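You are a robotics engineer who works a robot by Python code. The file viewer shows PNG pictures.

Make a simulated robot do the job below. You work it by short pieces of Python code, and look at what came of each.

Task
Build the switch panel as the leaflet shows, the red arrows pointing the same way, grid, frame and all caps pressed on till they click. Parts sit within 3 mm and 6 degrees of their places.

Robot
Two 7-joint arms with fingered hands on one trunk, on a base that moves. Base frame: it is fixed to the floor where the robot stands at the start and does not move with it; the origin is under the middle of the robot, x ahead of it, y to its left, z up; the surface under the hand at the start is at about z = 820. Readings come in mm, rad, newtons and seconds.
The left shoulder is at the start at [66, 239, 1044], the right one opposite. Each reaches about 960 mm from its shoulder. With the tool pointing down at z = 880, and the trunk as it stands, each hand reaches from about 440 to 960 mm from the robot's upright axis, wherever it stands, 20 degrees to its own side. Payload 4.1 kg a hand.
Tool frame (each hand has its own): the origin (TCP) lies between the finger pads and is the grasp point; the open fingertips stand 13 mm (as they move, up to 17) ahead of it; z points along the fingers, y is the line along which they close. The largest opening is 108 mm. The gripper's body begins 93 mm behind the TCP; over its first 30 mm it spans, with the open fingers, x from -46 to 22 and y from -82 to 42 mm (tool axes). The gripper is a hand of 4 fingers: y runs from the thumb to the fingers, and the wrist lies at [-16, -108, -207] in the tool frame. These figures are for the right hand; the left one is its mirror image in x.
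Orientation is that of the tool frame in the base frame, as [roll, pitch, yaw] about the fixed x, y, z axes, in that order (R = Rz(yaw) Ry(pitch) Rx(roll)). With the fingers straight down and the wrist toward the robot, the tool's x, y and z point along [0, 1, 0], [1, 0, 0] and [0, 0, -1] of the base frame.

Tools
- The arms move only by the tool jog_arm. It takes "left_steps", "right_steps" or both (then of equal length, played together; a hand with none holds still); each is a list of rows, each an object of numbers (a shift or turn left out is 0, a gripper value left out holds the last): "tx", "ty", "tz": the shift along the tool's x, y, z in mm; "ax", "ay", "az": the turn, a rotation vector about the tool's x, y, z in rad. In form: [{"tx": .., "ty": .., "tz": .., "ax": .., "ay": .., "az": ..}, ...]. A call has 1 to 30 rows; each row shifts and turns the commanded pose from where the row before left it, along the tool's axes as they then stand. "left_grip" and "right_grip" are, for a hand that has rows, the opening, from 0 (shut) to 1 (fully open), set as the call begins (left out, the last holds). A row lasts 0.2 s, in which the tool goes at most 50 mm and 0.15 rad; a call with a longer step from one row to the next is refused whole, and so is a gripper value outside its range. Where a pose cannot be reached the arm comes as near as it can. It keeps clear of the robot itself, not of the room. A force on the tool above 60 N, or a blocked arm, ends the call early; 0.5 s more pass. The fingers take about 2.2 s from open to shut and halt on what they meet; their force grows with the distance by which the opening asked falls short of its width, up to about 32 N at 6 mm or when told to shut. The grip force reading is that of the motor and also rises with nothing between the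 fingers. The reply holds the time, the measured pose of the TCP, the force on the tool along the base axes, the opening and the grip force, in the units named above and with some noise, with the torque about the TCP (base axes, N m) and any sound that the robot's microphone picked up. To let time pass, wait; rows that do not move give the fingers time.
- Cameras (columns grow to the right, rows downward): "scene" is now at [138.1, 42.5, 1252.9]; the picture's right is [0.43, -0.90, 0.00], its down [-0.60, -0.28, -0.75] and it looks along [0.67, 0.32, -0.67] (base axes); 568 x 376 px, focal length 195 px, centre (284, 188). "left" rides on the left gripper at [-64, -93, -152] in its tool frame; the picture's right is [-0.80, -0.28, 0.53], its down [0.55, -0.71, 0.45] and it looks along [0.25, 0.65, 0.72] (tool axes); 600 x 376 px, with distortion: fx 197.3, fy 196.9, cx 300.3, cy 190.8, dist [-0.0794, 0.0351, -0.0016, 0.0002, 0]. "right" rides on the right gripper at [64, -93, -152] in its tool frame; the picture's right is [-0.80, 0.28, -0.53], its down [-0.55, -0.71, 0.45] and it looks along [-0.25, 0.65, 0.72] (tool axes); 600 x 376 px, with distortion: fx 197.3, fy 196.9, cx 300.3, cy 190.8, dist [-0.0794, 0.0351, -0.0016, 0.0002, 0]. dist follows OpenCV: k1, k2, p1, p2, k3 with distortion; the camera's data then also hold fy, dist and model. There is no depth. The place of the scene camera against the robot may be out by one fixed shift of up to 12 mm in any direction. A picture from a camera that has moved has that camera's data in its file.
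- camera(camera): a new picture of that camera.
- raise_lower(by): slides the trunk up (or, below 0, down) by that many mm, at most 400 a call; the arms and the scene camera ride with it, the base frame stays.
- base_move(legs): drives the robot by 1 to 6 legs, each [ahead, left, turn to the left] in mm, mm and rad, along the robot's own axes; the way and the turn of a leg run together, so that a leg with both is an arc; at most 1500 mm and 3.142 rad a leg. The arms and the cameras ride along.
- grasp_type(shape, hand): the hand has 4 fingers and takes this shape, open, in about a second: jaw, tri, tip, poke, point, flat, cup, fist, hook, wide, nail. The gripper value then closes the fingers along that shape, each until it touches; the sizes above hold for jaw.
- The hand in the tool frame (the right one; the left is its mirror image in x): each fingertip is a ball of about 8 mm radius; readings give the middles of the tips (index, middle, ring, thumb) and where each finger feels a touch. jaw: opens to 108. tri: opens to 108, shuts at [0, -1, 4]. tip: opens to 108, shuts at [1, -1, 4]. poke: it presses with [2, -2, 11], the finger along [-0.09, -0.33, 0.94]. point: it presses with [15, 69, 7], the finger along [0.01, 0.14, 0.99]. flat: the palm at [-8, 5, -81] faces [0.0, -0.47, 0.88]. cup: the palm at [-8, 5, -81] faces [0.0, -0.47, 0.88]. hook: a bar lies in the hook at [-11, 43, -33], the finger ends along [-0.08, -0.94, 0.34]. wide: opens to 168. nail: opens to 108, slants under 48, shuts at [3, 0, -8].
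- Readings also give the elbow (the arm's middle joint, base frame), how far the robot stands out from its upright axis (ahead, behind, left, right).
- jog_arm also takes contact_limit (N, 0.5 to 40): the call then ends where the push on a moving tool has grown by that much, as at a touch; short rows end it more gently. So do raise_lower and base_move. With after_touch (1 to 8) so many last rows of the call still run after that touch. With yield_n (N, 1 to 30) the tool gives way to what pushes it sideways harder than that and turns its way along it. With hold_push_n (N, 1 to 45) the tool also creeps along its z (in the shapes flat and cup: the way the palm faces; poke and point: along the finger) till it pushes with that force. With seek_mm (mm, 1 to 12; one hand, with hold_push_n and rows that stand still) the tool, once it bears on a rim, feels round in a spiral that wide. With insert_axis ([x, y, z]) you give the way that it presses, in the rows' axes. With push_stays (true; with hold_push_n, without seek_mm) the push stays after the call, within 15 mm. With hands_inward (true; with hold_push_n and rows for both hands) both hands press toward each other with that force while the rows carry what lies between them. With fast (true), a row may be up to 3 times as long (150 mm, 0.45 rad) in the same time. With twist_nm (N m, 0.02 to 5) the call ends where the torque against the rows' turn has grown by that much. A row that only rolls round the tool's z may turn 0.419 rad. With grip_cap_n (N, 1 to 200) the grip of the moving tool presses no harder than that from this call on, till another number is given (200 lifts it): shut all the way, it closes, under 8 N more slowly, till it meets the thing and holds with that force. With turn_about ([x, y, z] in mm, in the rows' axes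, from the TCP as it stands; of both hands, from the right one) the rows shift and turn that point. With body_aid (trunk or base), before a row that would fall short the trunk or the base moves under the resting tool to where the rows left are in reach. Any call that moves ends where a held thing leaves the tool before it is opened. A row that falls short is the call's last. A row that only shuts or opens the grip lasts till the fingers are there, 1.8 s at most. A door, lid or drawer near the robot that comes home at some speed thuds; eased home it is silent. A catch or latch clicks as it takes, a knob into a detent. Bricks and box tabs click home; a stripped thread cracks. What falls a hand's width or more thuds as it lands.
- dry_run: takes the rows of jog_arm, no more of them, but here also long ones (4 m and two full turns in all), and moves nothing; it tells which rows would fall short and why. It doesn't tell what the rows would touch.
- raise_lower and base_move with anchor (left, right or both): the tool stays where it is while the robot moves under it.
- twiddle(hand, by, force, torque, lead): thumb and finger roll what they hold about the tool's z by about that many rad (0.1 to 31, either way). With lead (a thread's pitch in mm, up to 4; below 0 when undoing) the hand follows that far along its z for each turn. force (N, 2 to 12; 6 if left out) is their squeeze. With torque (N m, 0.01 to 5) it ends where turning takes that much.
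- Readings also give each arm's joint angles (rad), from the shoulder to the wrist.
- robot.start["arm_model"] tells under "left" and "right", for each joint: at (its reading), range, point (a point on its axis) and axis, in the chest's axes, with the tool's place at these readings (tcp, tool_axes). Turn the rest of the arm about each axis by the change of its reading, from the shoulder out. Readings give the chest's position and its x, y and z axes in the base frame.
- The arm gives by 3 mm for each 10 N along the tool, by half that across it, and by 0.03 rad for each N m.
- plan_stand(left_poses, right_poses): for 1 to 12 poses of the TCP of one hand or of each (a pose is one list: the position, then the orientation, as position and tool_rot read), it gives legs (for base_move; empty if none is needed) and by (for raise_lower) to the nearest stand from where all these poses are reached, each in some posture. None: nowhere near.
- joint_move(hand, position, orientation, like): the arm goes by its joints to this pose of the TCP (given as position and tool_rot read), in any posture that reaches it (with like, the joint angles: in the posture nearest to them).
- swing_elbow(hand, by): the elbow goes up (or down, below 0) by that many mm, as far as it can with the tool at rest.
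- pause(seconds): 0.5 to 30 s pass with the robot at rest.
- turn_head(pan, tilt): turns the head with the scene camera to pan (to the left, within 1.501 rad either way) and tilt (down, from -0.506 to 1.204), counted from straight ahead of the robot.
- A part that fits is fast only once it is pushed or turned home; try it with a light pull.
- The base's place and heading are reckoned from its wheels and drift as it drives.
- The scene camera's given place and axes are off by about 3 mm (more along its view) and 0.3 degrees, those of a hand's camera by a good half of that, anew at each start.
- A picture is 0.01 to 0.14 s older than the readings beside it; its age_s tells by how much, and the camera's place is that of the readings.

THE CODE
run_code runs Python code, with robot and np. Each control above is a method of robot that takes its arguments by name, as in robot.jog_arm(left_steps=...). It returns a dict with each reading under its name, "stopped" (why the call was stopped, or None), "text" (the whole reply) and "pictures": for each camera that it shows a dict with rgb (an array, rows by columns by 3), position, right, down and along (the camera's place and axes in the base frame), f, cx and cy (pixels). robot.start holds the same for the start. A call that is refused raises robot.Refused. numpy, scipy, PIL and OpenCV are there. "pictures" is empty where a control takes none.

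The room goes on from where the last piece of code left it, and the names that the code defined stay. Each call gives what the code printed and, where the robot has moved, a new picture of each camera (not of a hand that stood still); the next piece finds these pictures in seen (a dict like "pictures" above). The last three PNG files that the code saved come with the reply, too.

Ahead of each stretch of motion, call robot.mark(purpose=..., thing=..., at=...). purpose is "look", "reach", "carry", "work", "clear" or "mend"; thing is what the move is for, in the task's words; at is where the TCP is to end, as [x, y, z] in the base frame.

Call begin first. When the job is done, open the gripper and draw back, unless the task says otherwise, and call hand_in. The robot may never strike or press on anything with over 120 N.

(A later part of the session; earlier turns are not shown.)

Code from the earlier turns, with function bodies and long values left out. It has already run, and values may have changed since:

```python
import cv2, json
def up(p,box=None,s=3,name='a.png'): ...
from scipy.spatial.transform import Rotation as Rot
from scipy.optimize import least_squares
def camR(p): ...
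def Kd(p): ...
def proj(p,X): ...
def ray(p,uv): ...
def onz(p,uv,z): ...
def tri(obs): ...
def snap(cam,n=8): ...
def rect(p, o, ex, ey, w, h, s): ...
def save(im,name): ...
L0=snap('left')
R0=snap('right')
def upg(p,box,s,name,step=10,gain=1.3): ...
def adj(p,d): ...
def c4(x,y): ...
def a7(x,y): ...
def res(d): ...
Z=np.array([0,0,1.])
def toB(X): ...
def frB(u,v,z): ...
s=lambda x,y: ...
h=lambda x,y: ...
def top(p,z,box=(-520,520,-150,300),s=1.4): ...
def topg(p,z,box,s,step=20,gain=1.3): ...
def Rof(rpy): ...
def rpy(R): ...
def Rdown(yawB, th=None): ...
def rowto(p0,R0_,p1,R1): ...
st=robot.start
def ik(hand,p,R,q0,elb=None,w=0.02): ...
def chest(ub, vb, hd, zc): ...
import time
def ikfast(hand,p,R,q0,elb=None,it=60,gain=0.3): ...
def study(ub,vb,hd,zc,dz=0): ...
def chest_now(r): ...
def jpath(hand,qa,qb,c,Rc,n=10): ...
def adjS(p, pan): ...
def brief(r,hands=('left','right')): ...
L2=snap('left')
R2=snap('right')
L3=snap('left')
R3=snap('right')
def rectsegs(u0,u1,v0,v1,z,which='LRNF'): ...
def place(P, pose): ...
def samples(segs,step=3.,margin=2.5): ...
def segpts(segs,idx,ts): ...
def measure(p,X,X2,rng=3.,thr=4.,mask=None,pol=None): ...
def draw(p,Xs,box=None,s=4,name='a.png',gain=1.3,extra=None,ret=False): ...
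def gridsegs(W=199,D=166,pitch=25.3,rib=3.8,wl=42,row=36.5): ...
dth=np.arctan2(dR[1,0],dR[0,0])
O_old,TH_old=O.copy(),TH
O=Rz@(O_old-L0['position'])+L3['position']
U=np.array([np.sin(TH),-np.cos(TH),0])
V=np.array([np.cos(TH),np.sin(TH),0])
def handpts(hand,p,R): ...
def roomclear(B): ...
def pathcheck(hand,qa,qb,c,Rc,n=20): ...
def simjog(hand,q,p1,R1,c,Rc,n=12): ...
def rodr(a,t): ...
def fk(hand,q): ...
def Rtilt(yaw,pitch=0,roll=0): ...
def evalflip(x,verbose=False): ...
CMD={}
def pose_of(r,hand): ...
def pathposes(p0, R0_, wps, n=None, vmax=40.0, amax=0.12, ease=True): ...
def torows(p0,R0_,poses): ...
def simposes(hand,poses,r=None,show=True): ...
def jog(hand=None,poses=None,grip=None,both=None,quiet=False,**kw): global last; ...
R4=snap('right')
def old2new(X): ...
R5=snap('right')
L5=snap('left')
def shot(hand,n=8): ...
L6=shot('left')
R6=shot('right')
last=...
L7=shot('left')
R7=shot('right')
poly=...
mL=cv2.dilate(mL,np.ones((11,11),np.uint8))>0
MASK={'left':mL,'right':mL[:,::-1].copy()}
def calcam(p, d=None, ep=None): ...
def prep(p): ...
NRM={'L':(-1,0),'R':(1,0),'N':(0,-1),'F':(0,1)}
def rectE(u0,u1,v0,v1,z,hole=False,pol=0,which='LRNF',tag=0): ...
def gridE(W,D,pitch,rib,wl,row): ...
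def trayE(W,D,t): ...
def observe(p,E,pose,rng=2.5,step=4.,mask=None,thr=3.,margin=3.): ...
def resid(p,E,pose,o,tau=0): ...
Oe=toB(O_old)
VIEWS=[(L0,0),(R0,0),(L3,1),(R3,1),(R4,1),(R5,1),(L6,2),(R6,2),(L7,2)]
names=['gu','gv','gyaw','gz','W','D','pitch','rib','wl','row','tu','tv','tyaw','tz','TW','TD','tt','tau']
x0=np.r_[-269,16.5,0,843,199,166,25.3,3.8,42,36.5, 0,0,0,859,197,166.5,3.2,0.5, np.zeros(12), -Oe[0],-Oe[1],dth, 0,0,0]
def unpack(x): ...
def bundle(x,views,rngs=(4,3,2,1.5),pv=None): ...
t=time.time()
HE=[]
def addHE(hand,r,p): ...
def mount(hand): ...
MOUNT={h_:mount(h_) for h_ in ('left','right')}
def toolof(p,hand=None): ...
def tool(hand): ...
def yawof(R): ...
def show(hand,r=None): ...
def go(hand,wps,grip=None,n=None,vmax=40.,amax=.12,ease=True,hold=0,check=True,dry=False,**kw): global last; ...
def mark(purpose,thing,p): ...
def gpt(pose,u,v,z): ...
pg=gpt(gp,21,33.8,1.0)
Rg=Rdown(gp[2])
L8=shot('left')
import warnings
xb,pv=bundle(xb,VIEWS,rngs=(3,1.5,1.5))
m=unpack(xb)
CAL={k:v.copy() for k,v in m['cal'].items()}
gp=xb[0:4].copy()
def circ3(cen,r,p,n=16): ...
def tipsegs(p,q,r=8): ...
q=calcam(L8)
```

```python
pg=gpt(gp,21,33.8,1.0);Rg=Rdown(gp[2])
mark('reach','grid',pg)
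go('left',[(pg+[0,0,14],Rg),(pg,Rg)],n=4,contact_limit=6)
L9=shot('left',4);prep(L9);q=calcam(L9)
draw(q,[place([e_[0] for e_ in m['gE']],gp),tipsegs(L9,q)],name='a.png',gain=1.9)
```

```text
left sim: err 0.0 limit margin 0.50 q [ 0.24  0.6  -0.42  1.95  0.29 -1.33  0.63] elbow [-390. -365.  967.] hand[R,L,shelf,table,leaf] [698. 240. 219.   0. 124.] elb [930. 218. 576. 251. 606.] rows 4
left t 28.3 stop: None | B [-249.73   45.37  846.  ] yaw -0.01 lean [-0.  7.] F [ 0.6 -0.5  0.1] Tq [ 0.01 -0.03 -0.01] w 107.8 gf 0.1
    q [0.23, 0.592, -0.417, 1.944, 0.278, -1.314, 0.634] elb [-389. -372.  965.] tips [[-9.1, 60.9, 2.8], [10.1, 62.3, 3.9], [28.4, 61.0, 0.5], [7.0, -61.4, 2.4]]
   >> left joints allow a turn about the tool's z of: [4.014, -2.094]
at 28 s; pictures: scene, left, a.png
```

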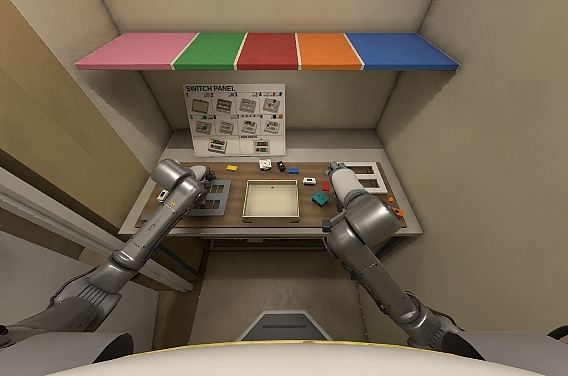

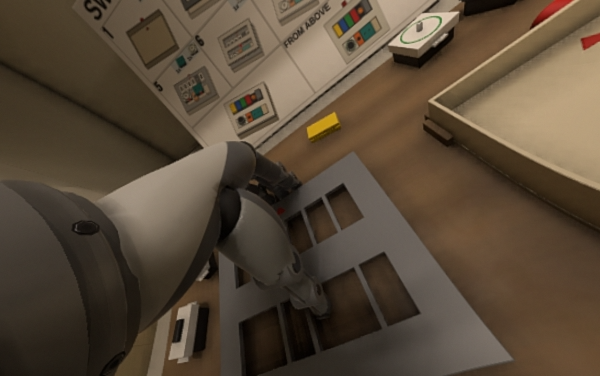

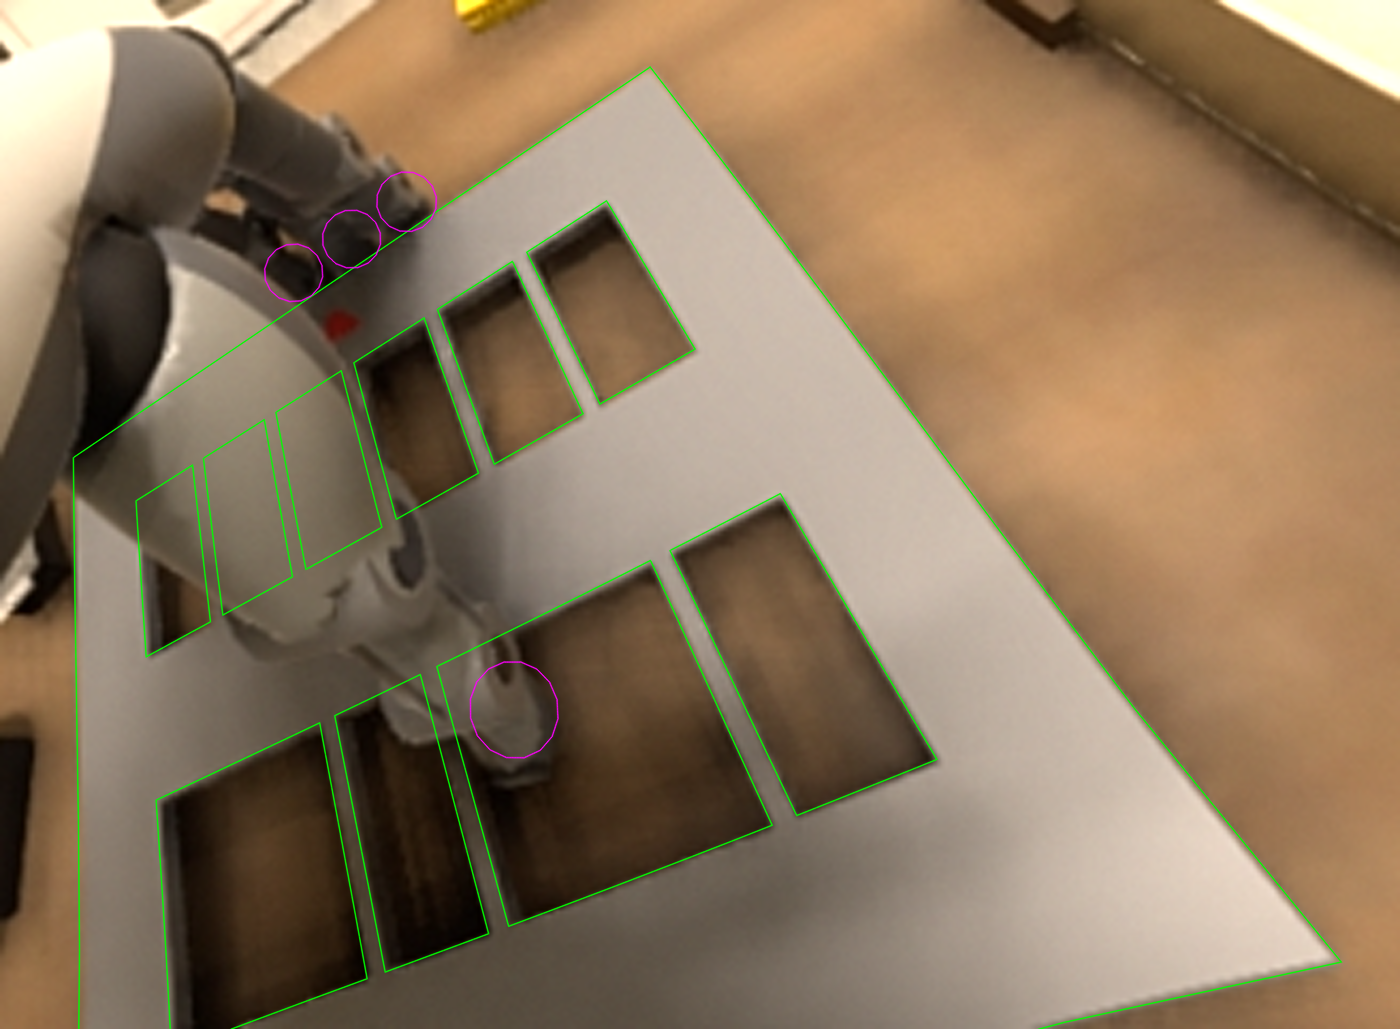

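```python
def compose(P,rows):
    p,R=P
    for w in rows:
        p=p+R@np.array([w.get('tx',0),w.get('ty',0),w.get('tz',0)]);R=R@Rot.from_rotvec([w.get('ax',0),w.get('ay',0),w.get('az',0)]).as_matrix()
    return p,R
gp_old=np.array([-269.05,11.16,-0.0075,846.75])
C1=compose(CMD['left'],[rowto(*toolof(L7),gpt(gp_old,21,33.8,43.0),Rdown(gp_old[2]))])
C2=compose(C1,[rowto(*toolof(L8),pg,Rg)])
for Cc,L in ((CMD['left'],L7),(C1,L8),(C2,L9)):
    p,R=toolof(L);print(toB(Cc[0]),toB(p)-toB(Cc[0]),1000*Rot.from_matrix(Cc[1].T@R).as_rotvec())
CMD['left']=C2
def go(hand,wps,grip=None,n=None,vmax=40.,amax=.12,ease=True,hold=0,check=True,dry=False,rel=False,**kw):
    # rel: the way points are counted against the measured pose instead of the commanded one
    global last
    p0,R0_=tool(hand) if rel else CMD[hand]
    poses=pathposes(p0,R0_,wps,n=n,vmax=vmax,amax=amax,ease=ease) if wps else [(p0,R0_)]
    poses+=[poses[-1]]*hold
    if (check and wps) or dry: simposes(hand,poses)
    if dry: return poses
    rows=torows(p0,R0_,poses);args={hand+'_steps':rows}
    if grip is not None: args[hand+'_grip']=float(grip)
    last=robot.jog_arm(**args,**kw)
    addHE(hand,last,robot.camera(camera=hand)['pictures'][hand]);p,R=show(hand)
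    if last['stopped'] or any(k in kw for k in ('hold_push_n','yield_n','seek_mm')): CMD[hand]=(p,R)
    else:
        CMD[hand]=compose(CMD[hand],rows);print('    meas-cmd',toB(p)-toB(CMD[hand][0]),np.round(1000*Rot.from_matrix(CMD[hand][1].T@R).as_rotvec()))
    return last
mark('reach','grid',pg)
go('left',[],grip=0.75,grip_cap_n=20,hold=3)
```

```text
[-230.  -35.  985.] [1.04 0.05 0.16] [ 2.43 -0.36  0.12]
[-248.83   44.98  889.78] [ 1.7  -0.06  2.41] [5.49 1.19 1.67]
[-249.76   45.01  845.52] [0.03 0.35 0.48] [-1.66  1.68 -5.1 ]
left t 30.2 stop: None | B [-249.5    44.95  846.15] yaw 0.04 lean [1. 8.] F [0.4 0.5 0.8] Tq [0.   0.   0.01] w 100.2 gf 20.0
    q [0.229, 0.592, -0.417, 1.946, 0.276, -1.312, 0.635] elb [-389. -369.  963.] tips [[-8.5, 55.7, 4.7], [9.8, 55.9, 5.3], [28.1, 56.2, 0.1], [5.6, -54.5, 2.2]]
   >> left_mean force: [-0.03, 0.23, 0.12]
   >> left_touch: [[-9.4, 49.4, -1.6], [9.6, 49.4, 4.4], [27.5, 50.0, 0.0], [5.7, -48.0, -1.2]]
   >> right_mean force: [0.02, -0.08, 0.17]
   >> left joints allow a turn about the tool's z of: [4.014, -2.094]
    meas-cmd [ 0.26 -0.06  0.63] [-3.  1. -6.]
at 30 s; pictures: scene, left
```

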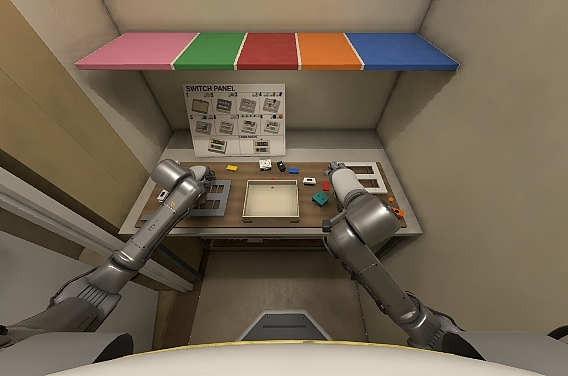

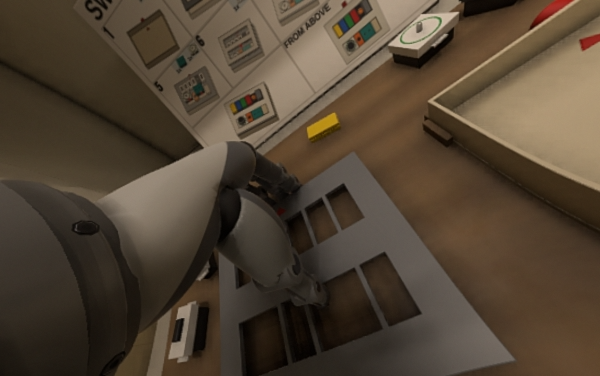

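```python
p0,R0_=CMD['left']
tp_=xb[10:14].copy()
mark('carry','grid',gpt(tp_,21,33.8,5))
go('left',[(p0+[0,0,12],R0_),(p0+[0,0,50]+8*U,R0_)],n=5,hold=2)
L10=shot('left');prep(L10);R10=shot('right');prep(R10)
def fit6(views,E,pose,free=(0,1,2,3,4,5),rngs=(5,3,1.5,1.5),step=3.,tau=1.,prior=None,margin=3.,thr=3.,quiet=False):
    pose=np.array(pose,float); pose=np.r_[pose,np.zeros(6-len(pose))];free=list(free);p00=pose.copy()
    prior=np.array([10,10,.2,10,.1,.1]) if prior is None else np.array(prior,float)
    qs=[calcam(p,None,p.get('ep')) for p in views]
    for rg in rngs:
        OB=[observe(q,E,pose,rg,step=step,mask=p.get('mask',MASK[p['hand']]),margin=margin,thr=thr) for p,q in zip(views,qs)]
        def f(y,raw=False):
            ps=pose.copy();ps[free]=y
            r=np.concatenate([resid(q,E,ps,o,tau) for q,o in zip(qs,OB)])
            if raw: return r
            r=r/max(.25,rg/8);return np.r_[r/(1+(r/1.5)**2)**.35*.5,(y-p00[free])/prior[free]]
        s_=least_squares(f,pose[free],x_scale=np.array([1,1,.01,1,.01,.01])[free]);pose[free]=s_.x
    r=f(s_.x,True);sd=np.zeros(6);sd[free]=np.sqrt(np.diag(np.linalg.inv(s_.jac.T@s_.jac)))
    if not quiet: print('fit u %.2f v %.2f yaw %.2f deg z %.2f tilt %.1f %.1f mrad | n %d med %.2f'%(pose[0],pose[1],np.degrees(pose[2]),pose[3],pose[4]*1e3,pose[5]*1e3,len(r),np.median(np.abs(r))),'sd',np.round(sd*[1,1,57.3,1,1e3,1e3],2))
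    return pose
GE=unpack(xb)['gE'];TE=unpack(xb)['tE']
def segsof(E): return [e_[0] for e_ in E]
d=toB(toolof(L10)[0])-toB(toolof(L9)[0])
g1=fit6([L10],GE,gp+[d[0],d[1],0,d[2]])
draw(calcam(L10),[place(segsof(GE),g1)],name='a.png',gain=1.9)
upg(R10,(0,0,200,130),7,'b.png',gain=2.0)
```

```text
left sim: err 0.0 limit margin 0.48 q [ 0.29  0.61 -0.4   2.03  0.33 -1.45  0.65] elbow [-393. -347.  977.] hand[R,L,shelf,table,leaf] [692. 239. 206.   0. 128.] elb [930. 215. 569. 245. 601.] rows 7
left t 32.1 stop: None | B [-241.79   45.69  895.84] yaw 0.04 lean [-0.  7.] F [ 0.5 -0.8 -0.3] Tq [ 0.05 -0.04  0.02] w 100.5 gf 20.5
    q [0.284, 0.607, -0.393, 2.039, 0.321, -1.447, 0.653] elb [-394. -349.  976.] tips [[-8.5, 55.7, 4.7], [9.8, 55.9, 5.3], [27.0, 55.9, 1.4], [5.6, -54.5, 2.2]]
   >> left_mean force: [0.04, -0.25, -1.0]
   >> left_touch: [[-10.0, 49.7, -0.9], [9.8, 50.6, 3.8], [26.9, 49.5, 0.8], [5.9, -48.0, -0.2]]
   >> right_mean force: [0.1, -0.28, -0.12]
   >> left joints allow a turn about the tool's z of: [4.014, -1.745]
    meas-cmd [-0.03  0.68  0.31] [-1.  1. -6.]
fit u -261.12 v 10.81 yaw -0.38 deg z 895.92 tilt -10.0 3.4 mrad | n 348 med 0.16 sd [0.04 0.05 0.04 0.08 1.24 1.9 ]
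at 32 s; pictures: scene, left, a.png, b.png
```

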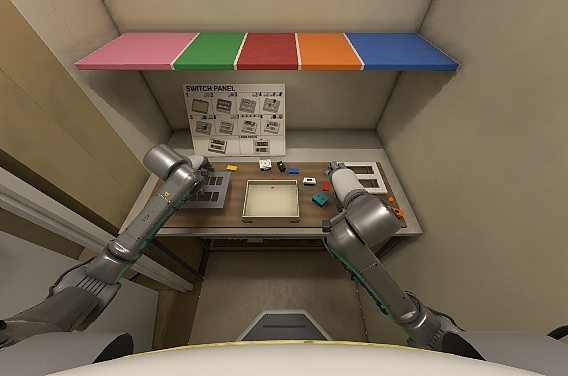

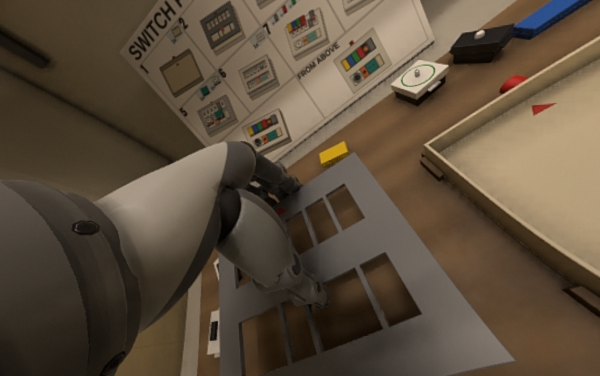

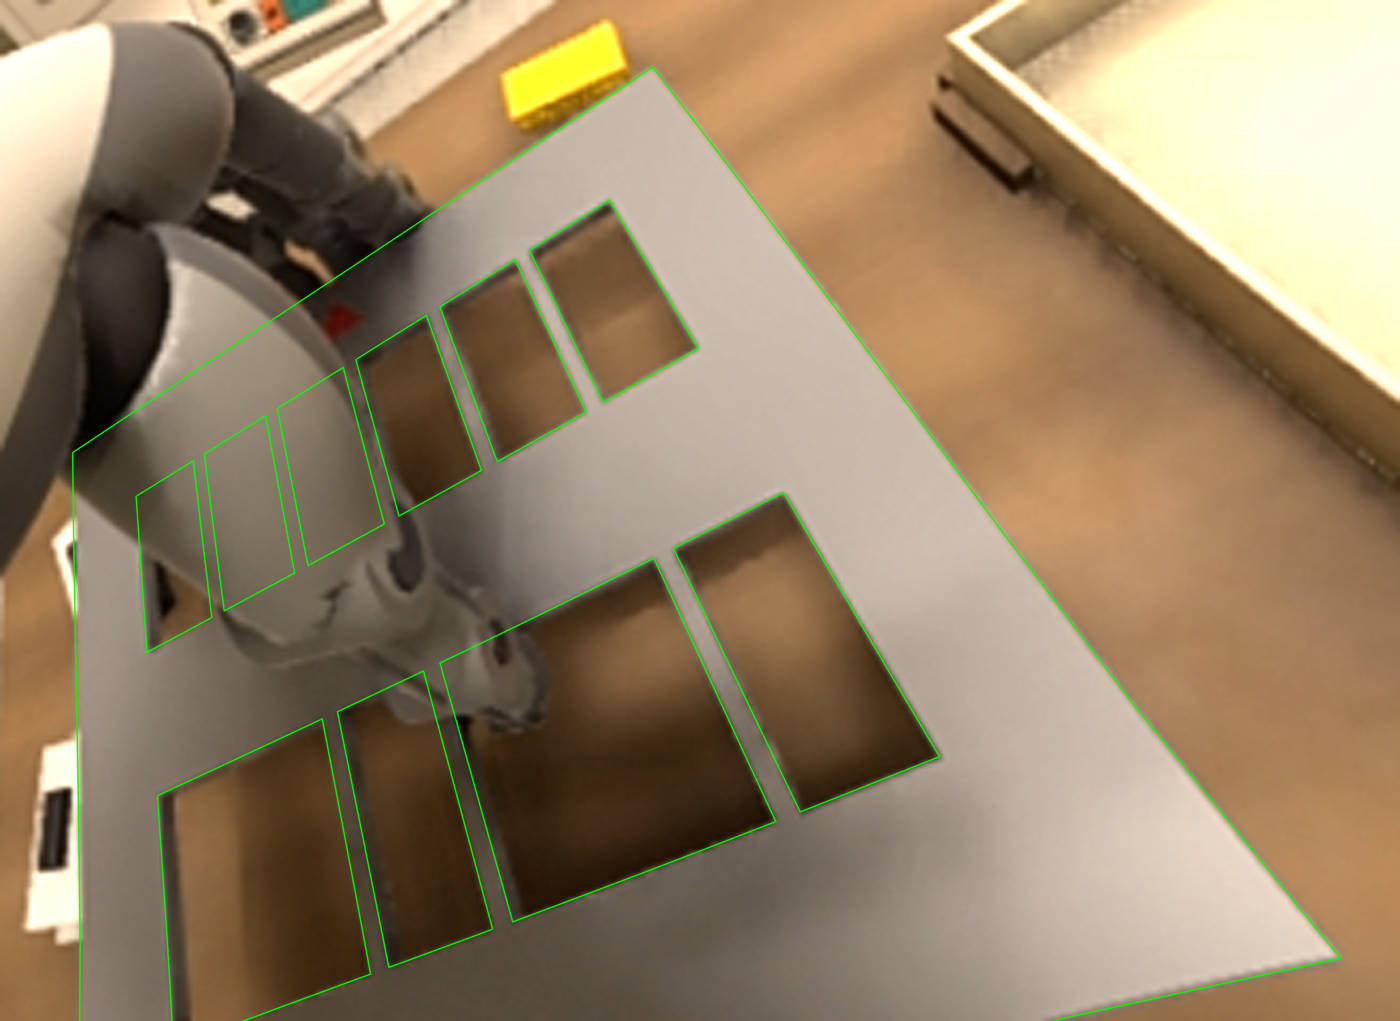

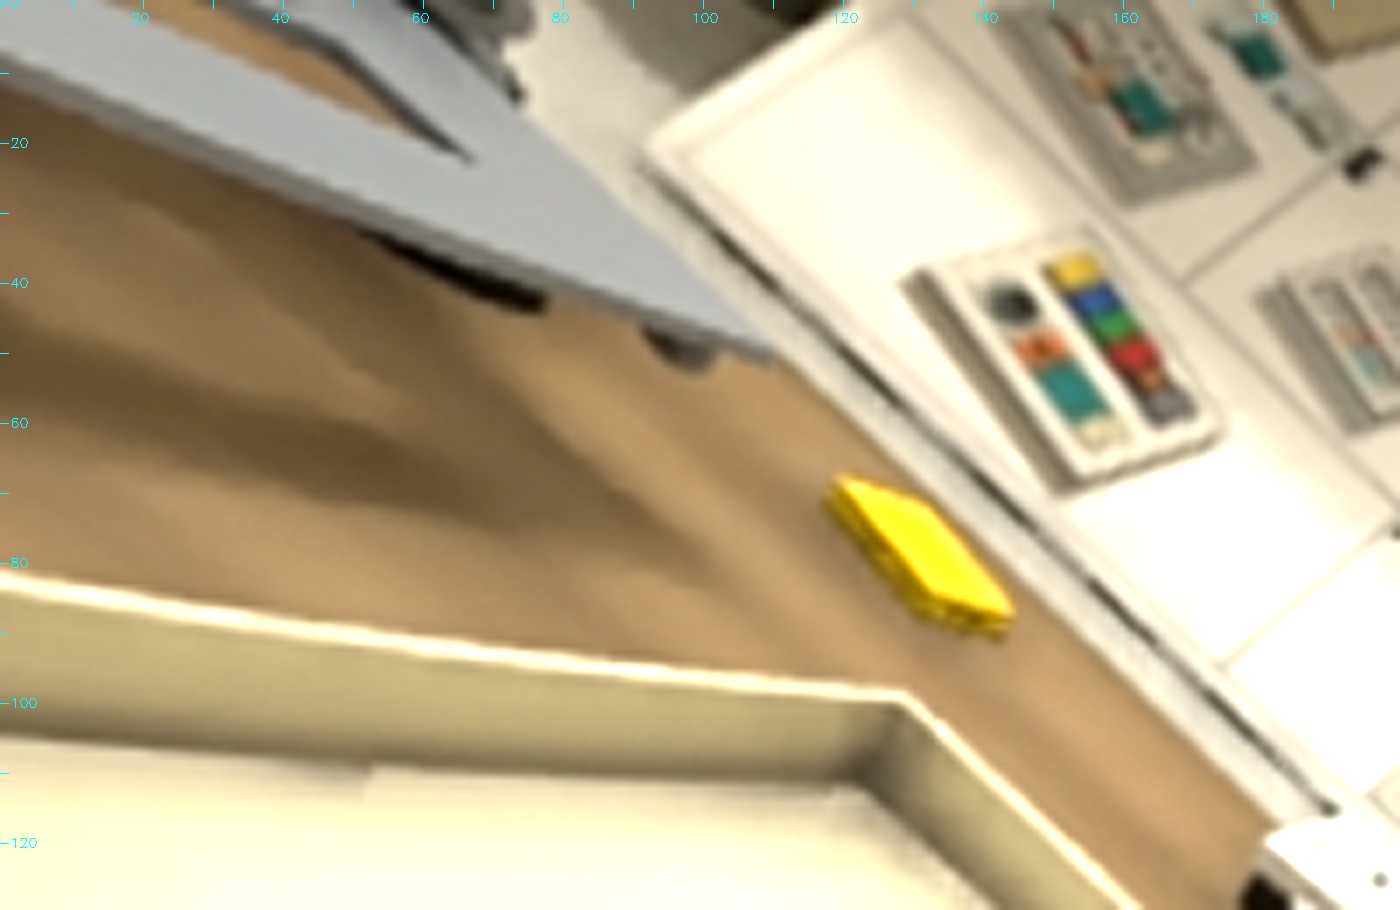

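```python
BM=np.stack([U,V,Z],1)
def Tof(pose):
    pose=np.r_[pose,np.zeros(6-len(pose))]
    R=Rot.from_euler('z',pose[2]).as_matrix()@Rot.from_rotvec([pose[5],-pose[4],0]).as_matrix()
    return frB(pose[0],pose[1],pose[3]),BM@R
def inhand(toolpose,pose):
    p,R=toolpose;pp,Rp=Tof(pose);return R.T@(pp-p),R.T@Rp
def toolfor(ih,pose):
    pp,Rp=Tof(pose);R=Rp@ih[1].T;return pp-R@ih[0],R
ih=inhand(toolof(L10),g1)
tp_=xb[10:14].copy();print(tp_)
tgt=toolfor(ih,[tp_[0],tp_[1],tp_[2],886])
mark('carry','grid',toolfor(ih,[tp_[0],tp_[1],tp_[2],865.5])[0])
go('left',[(tgt[0]-60*U+[0,0,10],tgt[1]),tgt],hold=2,vmax=36)
L11=shot('left');prep(L11);R11=shot('right');prep(R11)
def posefrom(toolpose,ih):
    p,R=toolpose;pp=toB(p+R@ih[0]);Rp=BM.T@R@ih[1]
    return np.array([pp[0],pp[1],np.arctan2(Rp[1,0],Rp[0,0]),pp[2],Rp[2,0],Rp[2,1]])
g2=fit6([L11],GE,posefrom(toolof(L11),ih))
R11['mask']=MASK['right']
g2r=fit6([R11],GE,g2,free=(0,1,2),rngs=(3,1.5))
draw(calcam(L11),[place(segsof(GE),g2),place(segsof(TE),tp_)],name='a.png',gain=1.9)
draw(calcam(R11),[place(segsof(GE),g2),place(segsof(TE),tp_)],name='b.png',gain=1.9)
upg(R11,(0,60,260,280),5,'c.png',gain=2.0)
```

```text
[ -2.01  -4.48  -0.   861.44]
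left sim: err 0.0 limit margin 0.35 q [ 0.48  0.18 -0.77  1.88 -0.04 -1.66  0.93] elbow [-223. -282.  946.] hand[R,L,shelf,table,leaf] [434. 258. 207.   8. 148.] elb [763. 218. 525. 174. 530.] rows 11
left t 35.6 stop: None | B [ 16.44  31.42 886.76] yaw 0.10 lean [12.  0.] F [-0.8  1.1 -1.5] Tq [ 0.03 -0.02  0.01] w 99.2 gf 20.2
    q [0.504, 0.227, -0.81, 1.887, 0.002, -1.649, 0.981] elb [-240. -271.  950.] tips [[-9.1, 55.0, 4.6], [9.2, 55.8, 4.1], [27.0, 55.9, 1.4], [5.6, -54.5, 2.2]]
   >> left_mean force: [-0.16, -0.22, -1.3]
   >> left_touch: [[-9.8, 49.6, -1.3], [9.8, 50.0, 3.3], [27.5, 50.0, 1.0], [5.7, -47.7, -1.0]]
   >> right_mean force: [0.11, -0.11, 0.11]
   >> left joints allow a turn about the tool's z of: [4.363, -0.698]
    meas-cmd [-0.65  0.89  0.78] [ 3. -2.  5.]
fit u -3.08 v -3.34 yaw -0.43 deg z 886.50 tilt 50.0 -1.0 mrad | n 291 med 0.20 sd [0.04 0.06 0.04 0.09 1.29 2.  ]
fit u -2.02 v -0.20 yaw -0.56 deg z 886.50 tilt 50.0 -1.0 mrad | n 457 med 0.33 sd [0.08 0.07 0.07 0.   0.   0.  ]
at 36 s; pictures: scene, left, a.png, b.png, c.png
```

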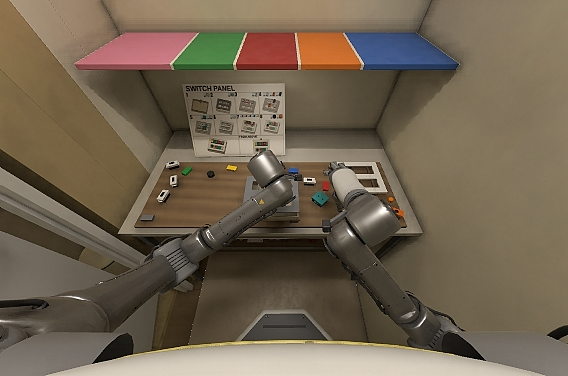

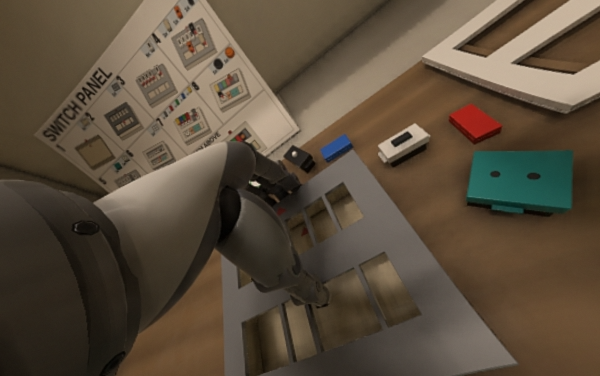

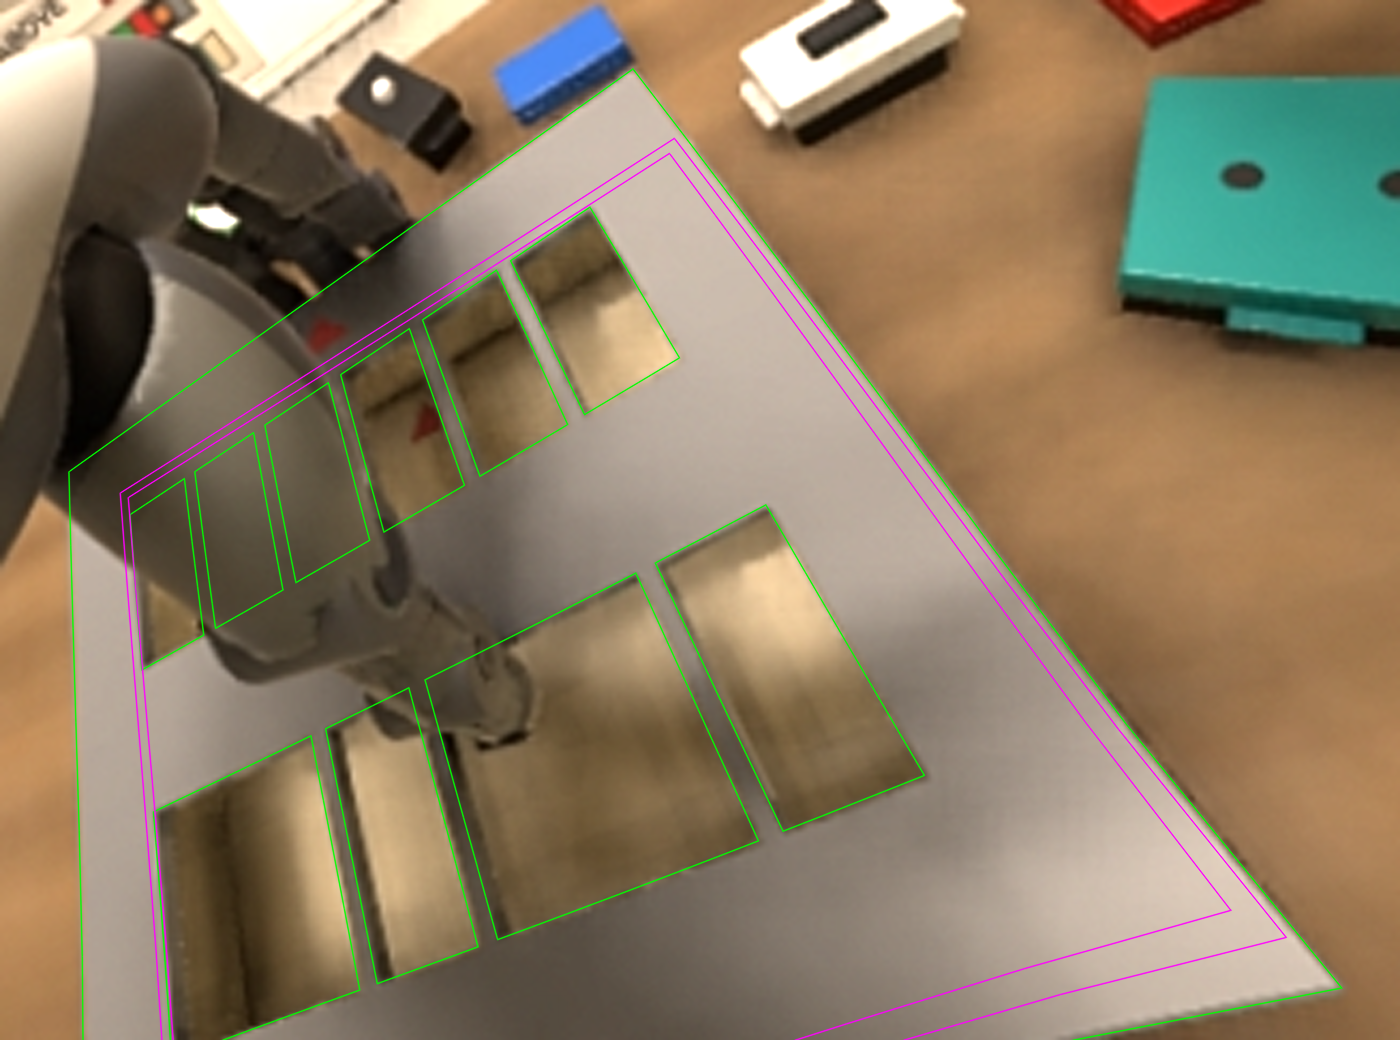

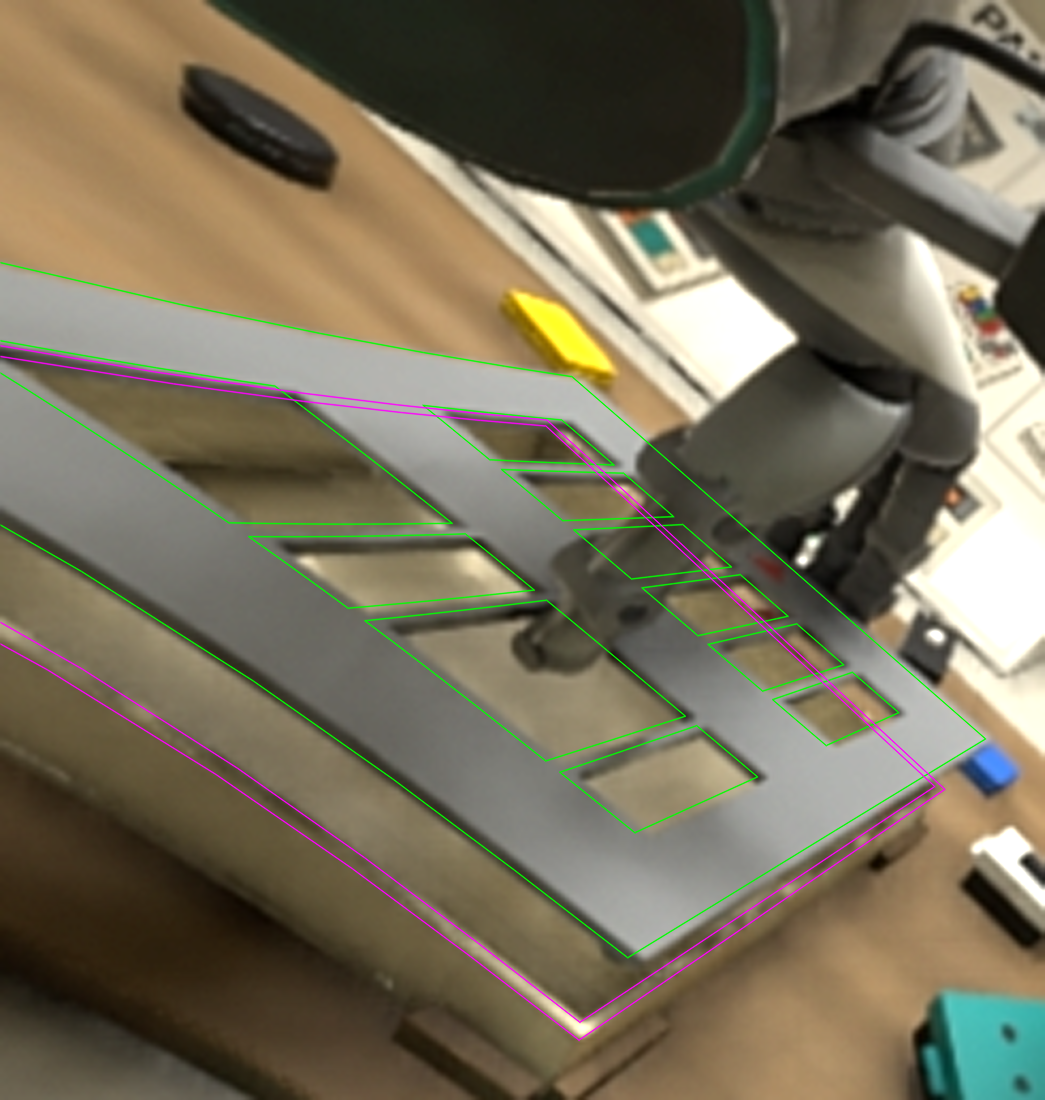

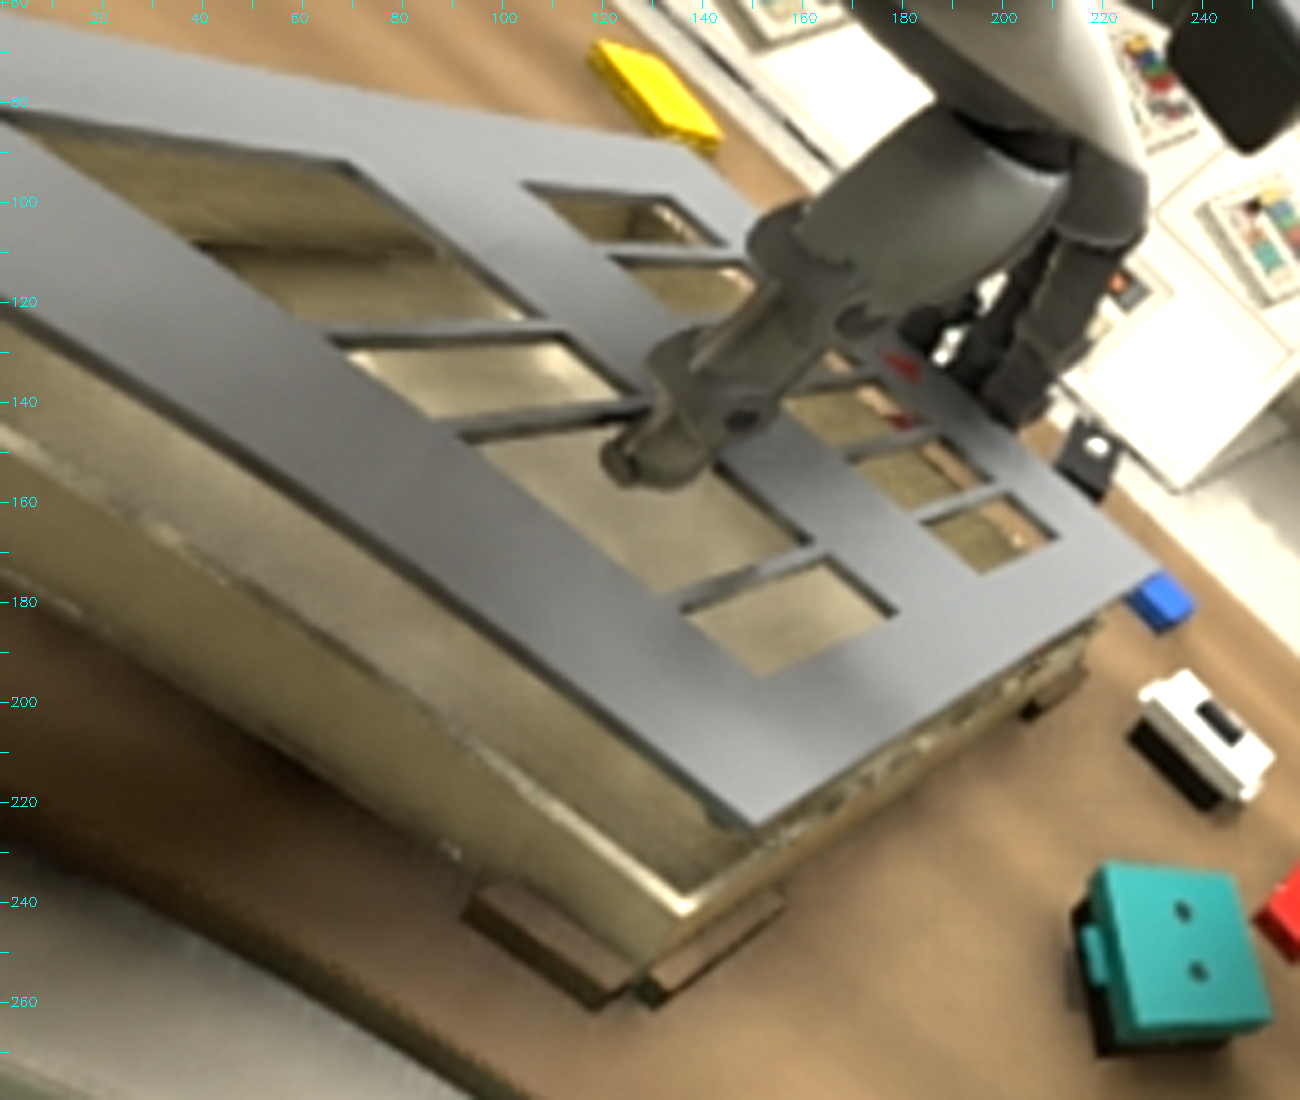

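```python
class Bundle:
    def __init__(s): s.v={};s.pr={};s.obs=[];s.views=[]
    def var(s,name,val,sd,mean=None): s.v[name]=np.array(val,float);s.pr[name]=(np.array(val if mean is None else mean,float),np.broadcast_to(np.array(sd,float),np.shape(val)).copy())
    def add(s,p,Ef,posef,ep=None,step=4.,tau=1.,margin=3.,w=1.,label=''):
        prep(p)
        if not any(p is q for q in s.views):
            s.views.append(p);p['vid']='pv%d'%len(s.views);p['epn']=ep;s.var(p['vid'],np.zeros(6),[.12,.12,.12,.0004,.0004,.0004])
        s.obs.append(dict(p=p,Ef=Ef,posef=posef,step=step,tau=tau,margin=margin,w=w,label=label,vid=p['vid'],ep=p['epn'],o=None))
    def cam(s,ob,v): return calcam(ob['p'],v['cal_'+ob['p']['hand']]+v[ob['vid']],v[ob['ep']] if ob['ep'] else None)
    def res(s,ob,v):
        r=resid(s.cam(ob,v),ob['Ef'](v),ob['posef'](v),ob['o'],ob['tau']);return r
    def solve(s,rngs=(3,1.5),fixed=(),iters=4,remeasure=None):
        names=[k for k in s.v if k not in fixed];off=np.cumsum([0]+[len(s.v[k]) for k in names]);N=off[-1]
        class Spy(dict):
            def __getitem__(d,k): d.used.add(k);return dict.__getitem__(d,k)
        for rg in rngs:
            for ob in s.obs:
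                if ob['o'] is None or remeasure is None or ob['p'] is not None and any(ob['p'] is q for q in remeasure):
                    ob['o']=observe(s.cam(ob,s.v),ob['Ef'](s.v),ob['posef'](s.v),rg,step=ob['step'],mask=ob['p'].get('mask',MASK[ob['p']['hand']]),margin=ob['margin'])
            for it in range(iters):
                H=np.zeros((N,N));g=np.zeros(N)
                for k,o_ in zip(names,off):
                    mu_,sd=s.pr[k];i=np.arange(o_,o_+len(mu_));H[i,i]+=1/sd**2;g[i]+=(s.v[k]-mu_)/sd**2
                for ob in s.obs:
                    if len(ob['o']['idx'])==0: continue
                    sp=Spy(s.v);sp.used=set();r=s.res(ob,sp);cols=[];J=[]
                    for k,o_ in zip(names,off):
                        if k not in sp.used: continue
                        for j in range(len(s.v[k])):
                            h_=min(1e-3,s.pr[k][1][j]*1e-2);v=dict(s.v);v[k]=s.v[k].copy();v[k][j]+=h_
                            J.append((s.res(ob,v)-r)/h_);cols.append(o_+j)
                    if not cols: continue
                    J=np.array(J).T;sc=max(.3,rg/6 if it<2 else 0);w=ob['w']/(1+(r/sc)**2)/.25**2*min(1,25/len(r))
                    H[np.ix_(cols,cols)]+=J.T@(J*w[:,None]);g[cols]+=J.T@(w*r)
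                dx=-np.linalg.solve(H,g)
                for k,o_ in zip(names,off): s.v[k]=s.v[k]+dx[o_:o_+len(s.v[k])]
        sd=np.sqrt(np.diag(np.linalg.inv(H)));s.sd={k:sd[o_:o_+len(s.v[k])] for k,o_ in zip(names,off)}
        for h_ in ('left','right'): CAL[h_]=s.v['cal_'+h_].copy()
    def rep(s,keys,obs=False):
        for k in keys:
            sc=np.ones(len(s.v[k]))
            if k.startswith(('cal','pv')): sc[3:]=1000
            if k.startswith('P_'): sc[2]=57.296;sc[4:]=1000
            print(k,s.v[k]*sc,'sd',s.sd.get(k,0*sc)*sc)
        if obs:
            for ob in s.obs:
                r=s.res(ob,s.v)
                if len(r): print('  ',ob['vid'],ob['p']['hand'],ob['label'],len(r),'%.2f'%np.median(np.abs(r)),s.v[ob['vid']]*[1,1,1,1e3,1e3,1e3])
B=Bundle()
for h_ in ('left','right'): B.var('cal_'+h_,CAL[h_],[1.5,1.5,2,.0035,.0035,.004],mean=np.zeros(6))
B.var('ep0',xb[30:33],[10,10,.05]);B.var('ep1',xb[33:36],[10,10,.05])
B.var('gdim',[196,166,25,3.9,41.4,36],[.01,.01,.002,1,1,.01]);B.var('tdim',xb[14:17],[2,2,1])
B.var('P_grid0',xb[0:4],[10,10,.1,10]);B.var('P_tray',xb[10:14],[10,10,.1,10])
gEf=lambda v:gridE(*v['gdim']);tEf=lambda v:trayE(*v['tdim'])
for p,e in VIEWS+[(L9,2)]:
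    ep={0:'ep0',1:'ep1',2:None}[e]
    B.add(p,gEf,lambda v:v['P_grid0'],ep,label='grid0');B.add(p,tEf,lambda v:v['P_tray'],ep,step=6,tau=0,label='tray')
for p in (L10,R10): B.add(p,tEf,lambda v:v['P_tray'],None,step=6,tau=0,label='tray')
B.var('P_g1',g1,[10,10,.1,10,.1,.1]);B.var('P_g2',g2,[10,10,.1,10,.1,.1])
for p in (L10,R10): B.add(p,gEf,lambda v:v['P_g1'],label='g1')
mk=np.zeros((376,600),np.uint8);cv2.fillPoly(mk,[np.array([(115,150),(135,120),(145,100),(185,70),(240,60),(235,120),(215,150),(190,147),(160,140),(135,163)],np.int32)],1)
R11['mask']=MASK['right']|(mk>0)
for p in (L11,R11): B.add(p,gEf,lambda v:v['P_g2'],label='g2')
t=time.time();B.solve((3,2,1.5));print(time.time()-t)
B.rep(['cal_left','cal_right','gdim','tdim','P_grid0','P_tray','P_g1','P_g2'],True)
draw(calcam(R11,CAL['right']+B.v[R11['vid']]),[place(segsof(GE),B.v['P_g2']),place(segsof(TE),B.v['P_tray'])],name='b.png',gain=1.9)
```

```text
7.876691818237305
cal_left [ 0.31 -0.69  0.41 -5.49  1.38 -6.45] sd [0.52 0.32 0.34 0.62 0.59 0.62]
cal_right [ 1.52 -1.07 -3.29  0.83 -0.16 -1.61] sd [0.31 0.56 0.29 0.72 0.92 0.57]
gdim [196.   166.    25.     3.43  41.55  36.  ] sd [0.01 0.01 0.   0.07 0.08 0.01]
tdim [196.24 166.42   2.9 ] sd [0.13 0.12 0.04]
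P_grid0 [-268.93   11.35   -0.33  847.01] sd [0.43 0.42 0.05 0.28]
P_tray [ -1.83  -3.92   0.04 861.54] sd [0.41 0.4  0.05 0.26]
P_g1 [-260.22   11.5    -0.36  896.38   -9.33    0.72] sd [0.45 0.43 0.07 0.31 1.68 2.38]
P_g2 [ -2.12  -2.91  -0.43 886.65  43.89   9.38] sd [0.45 0.42 0.07 0.31 1.55 2.34]
   pv1 left grid0 466 0.14 [ 0.06 -0.08 -0.    0.35  0.34 -0.24]
   pv1 left tray 231 0.27 [ 0.06 -0.08 -0.    0.35  0.34 -0.24]
   pv2 right tray 77 0.09 [-0.08 -0.03 -0.05 -0.01 -0.33  0.23]
   pv3 left grid0 466 0.11 [ 0.    0.08 -0.   -0.32  0.04  0.29]
   pv3 left tray 230 0.26 [ 0.    0.08 -0.   -0.32  0.04  0.29]
   pv4 right grid0 335 0.10 [ 0.19 -0.06  0.09  0.23  0.89 -0.08]
   pv4 right tray 93 0.15 [ 0.19 -0.06  0.09  0.23  0.89 -0.08]
   pv5 right grid0 466 0.13 [-0.04  0.05  0.04 -0.33 -0.08 -0.08]
   pv5 right tray 57 0.14 [-0.04  0.05  0.04 -0.33 -0.08 -0.08]
   pv6 right grid0 136 0.16 [-0.14  0.08 -0.02 -0.16 -0.58 -0.74]
   pv6 right tray 218 0.24 [-0.14  0.08 -0.02 -0.16 -0.58 -0.74]
   pv7 left grid0 427 0.15 [ 0.06 -0.08 -0.    0.33  0.31 -0.27]
   pv7 left tray 231 0.26 [ 0.06 -0.08 -0.    0.33  0.31 -0.27]
   pv8 right grid0 65 0.22 [ 0.23 -0.04  0.09  0.14  0.83  0.75]
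   pv8 right tray 190 0.35 [ 0.23 -0.04  0.09  0.14  0.83  0.75]
   pv9 left grid0 287 0.10 [-0.23  0.03  0.08 -0.27 -0.94 -0.17]
   pv9 left tray 217 0.15 [-0.23  0.03  0.08 -0.27 -0.94 -0.17]
   pv10 left grid0 297 0.13 [ 0.09  0.23  0.05 -0.49  0.16  0.27]
   pv10 left tray 82 0.13 [ 0.09  0.23  0.05 -0.49  0.16  0.27]
   pv11 left grid0 264 0.17 [-0.13  0.01 -0.03 -0.1  -0.25  0.21]
   pv11 left tray 62 0.13 [-0.13  0.01 -0.03 -0.1  -0.25  0.21]
   pv12 left tray 86 0.10 [ 0.05 -0.15 -0.06  0.32  0.21 -0.11]
   pv13 right tray 190 0.41 [-0.08  0.09 -0.14 -0.06 -0.5  -0.16]
   pv12 left g1 259 0.14 [ 0.05 -0.15 -0.06  0.32  0.21 -0.11]
   pv13 right g1 47 0.11 [-0.08  0.09 -0.14 -0.06 -0.5  -0.16]
   pv14 left g2 219 0.23 [ 0.09 -0.05 -0.03  0.11  0.14 -0.04]
   pv15 right g2 262 0.30 [-0.07 -0.08 -0.01  0.2  -0.24  0.08]
at 36 s; pictures: b.png
```

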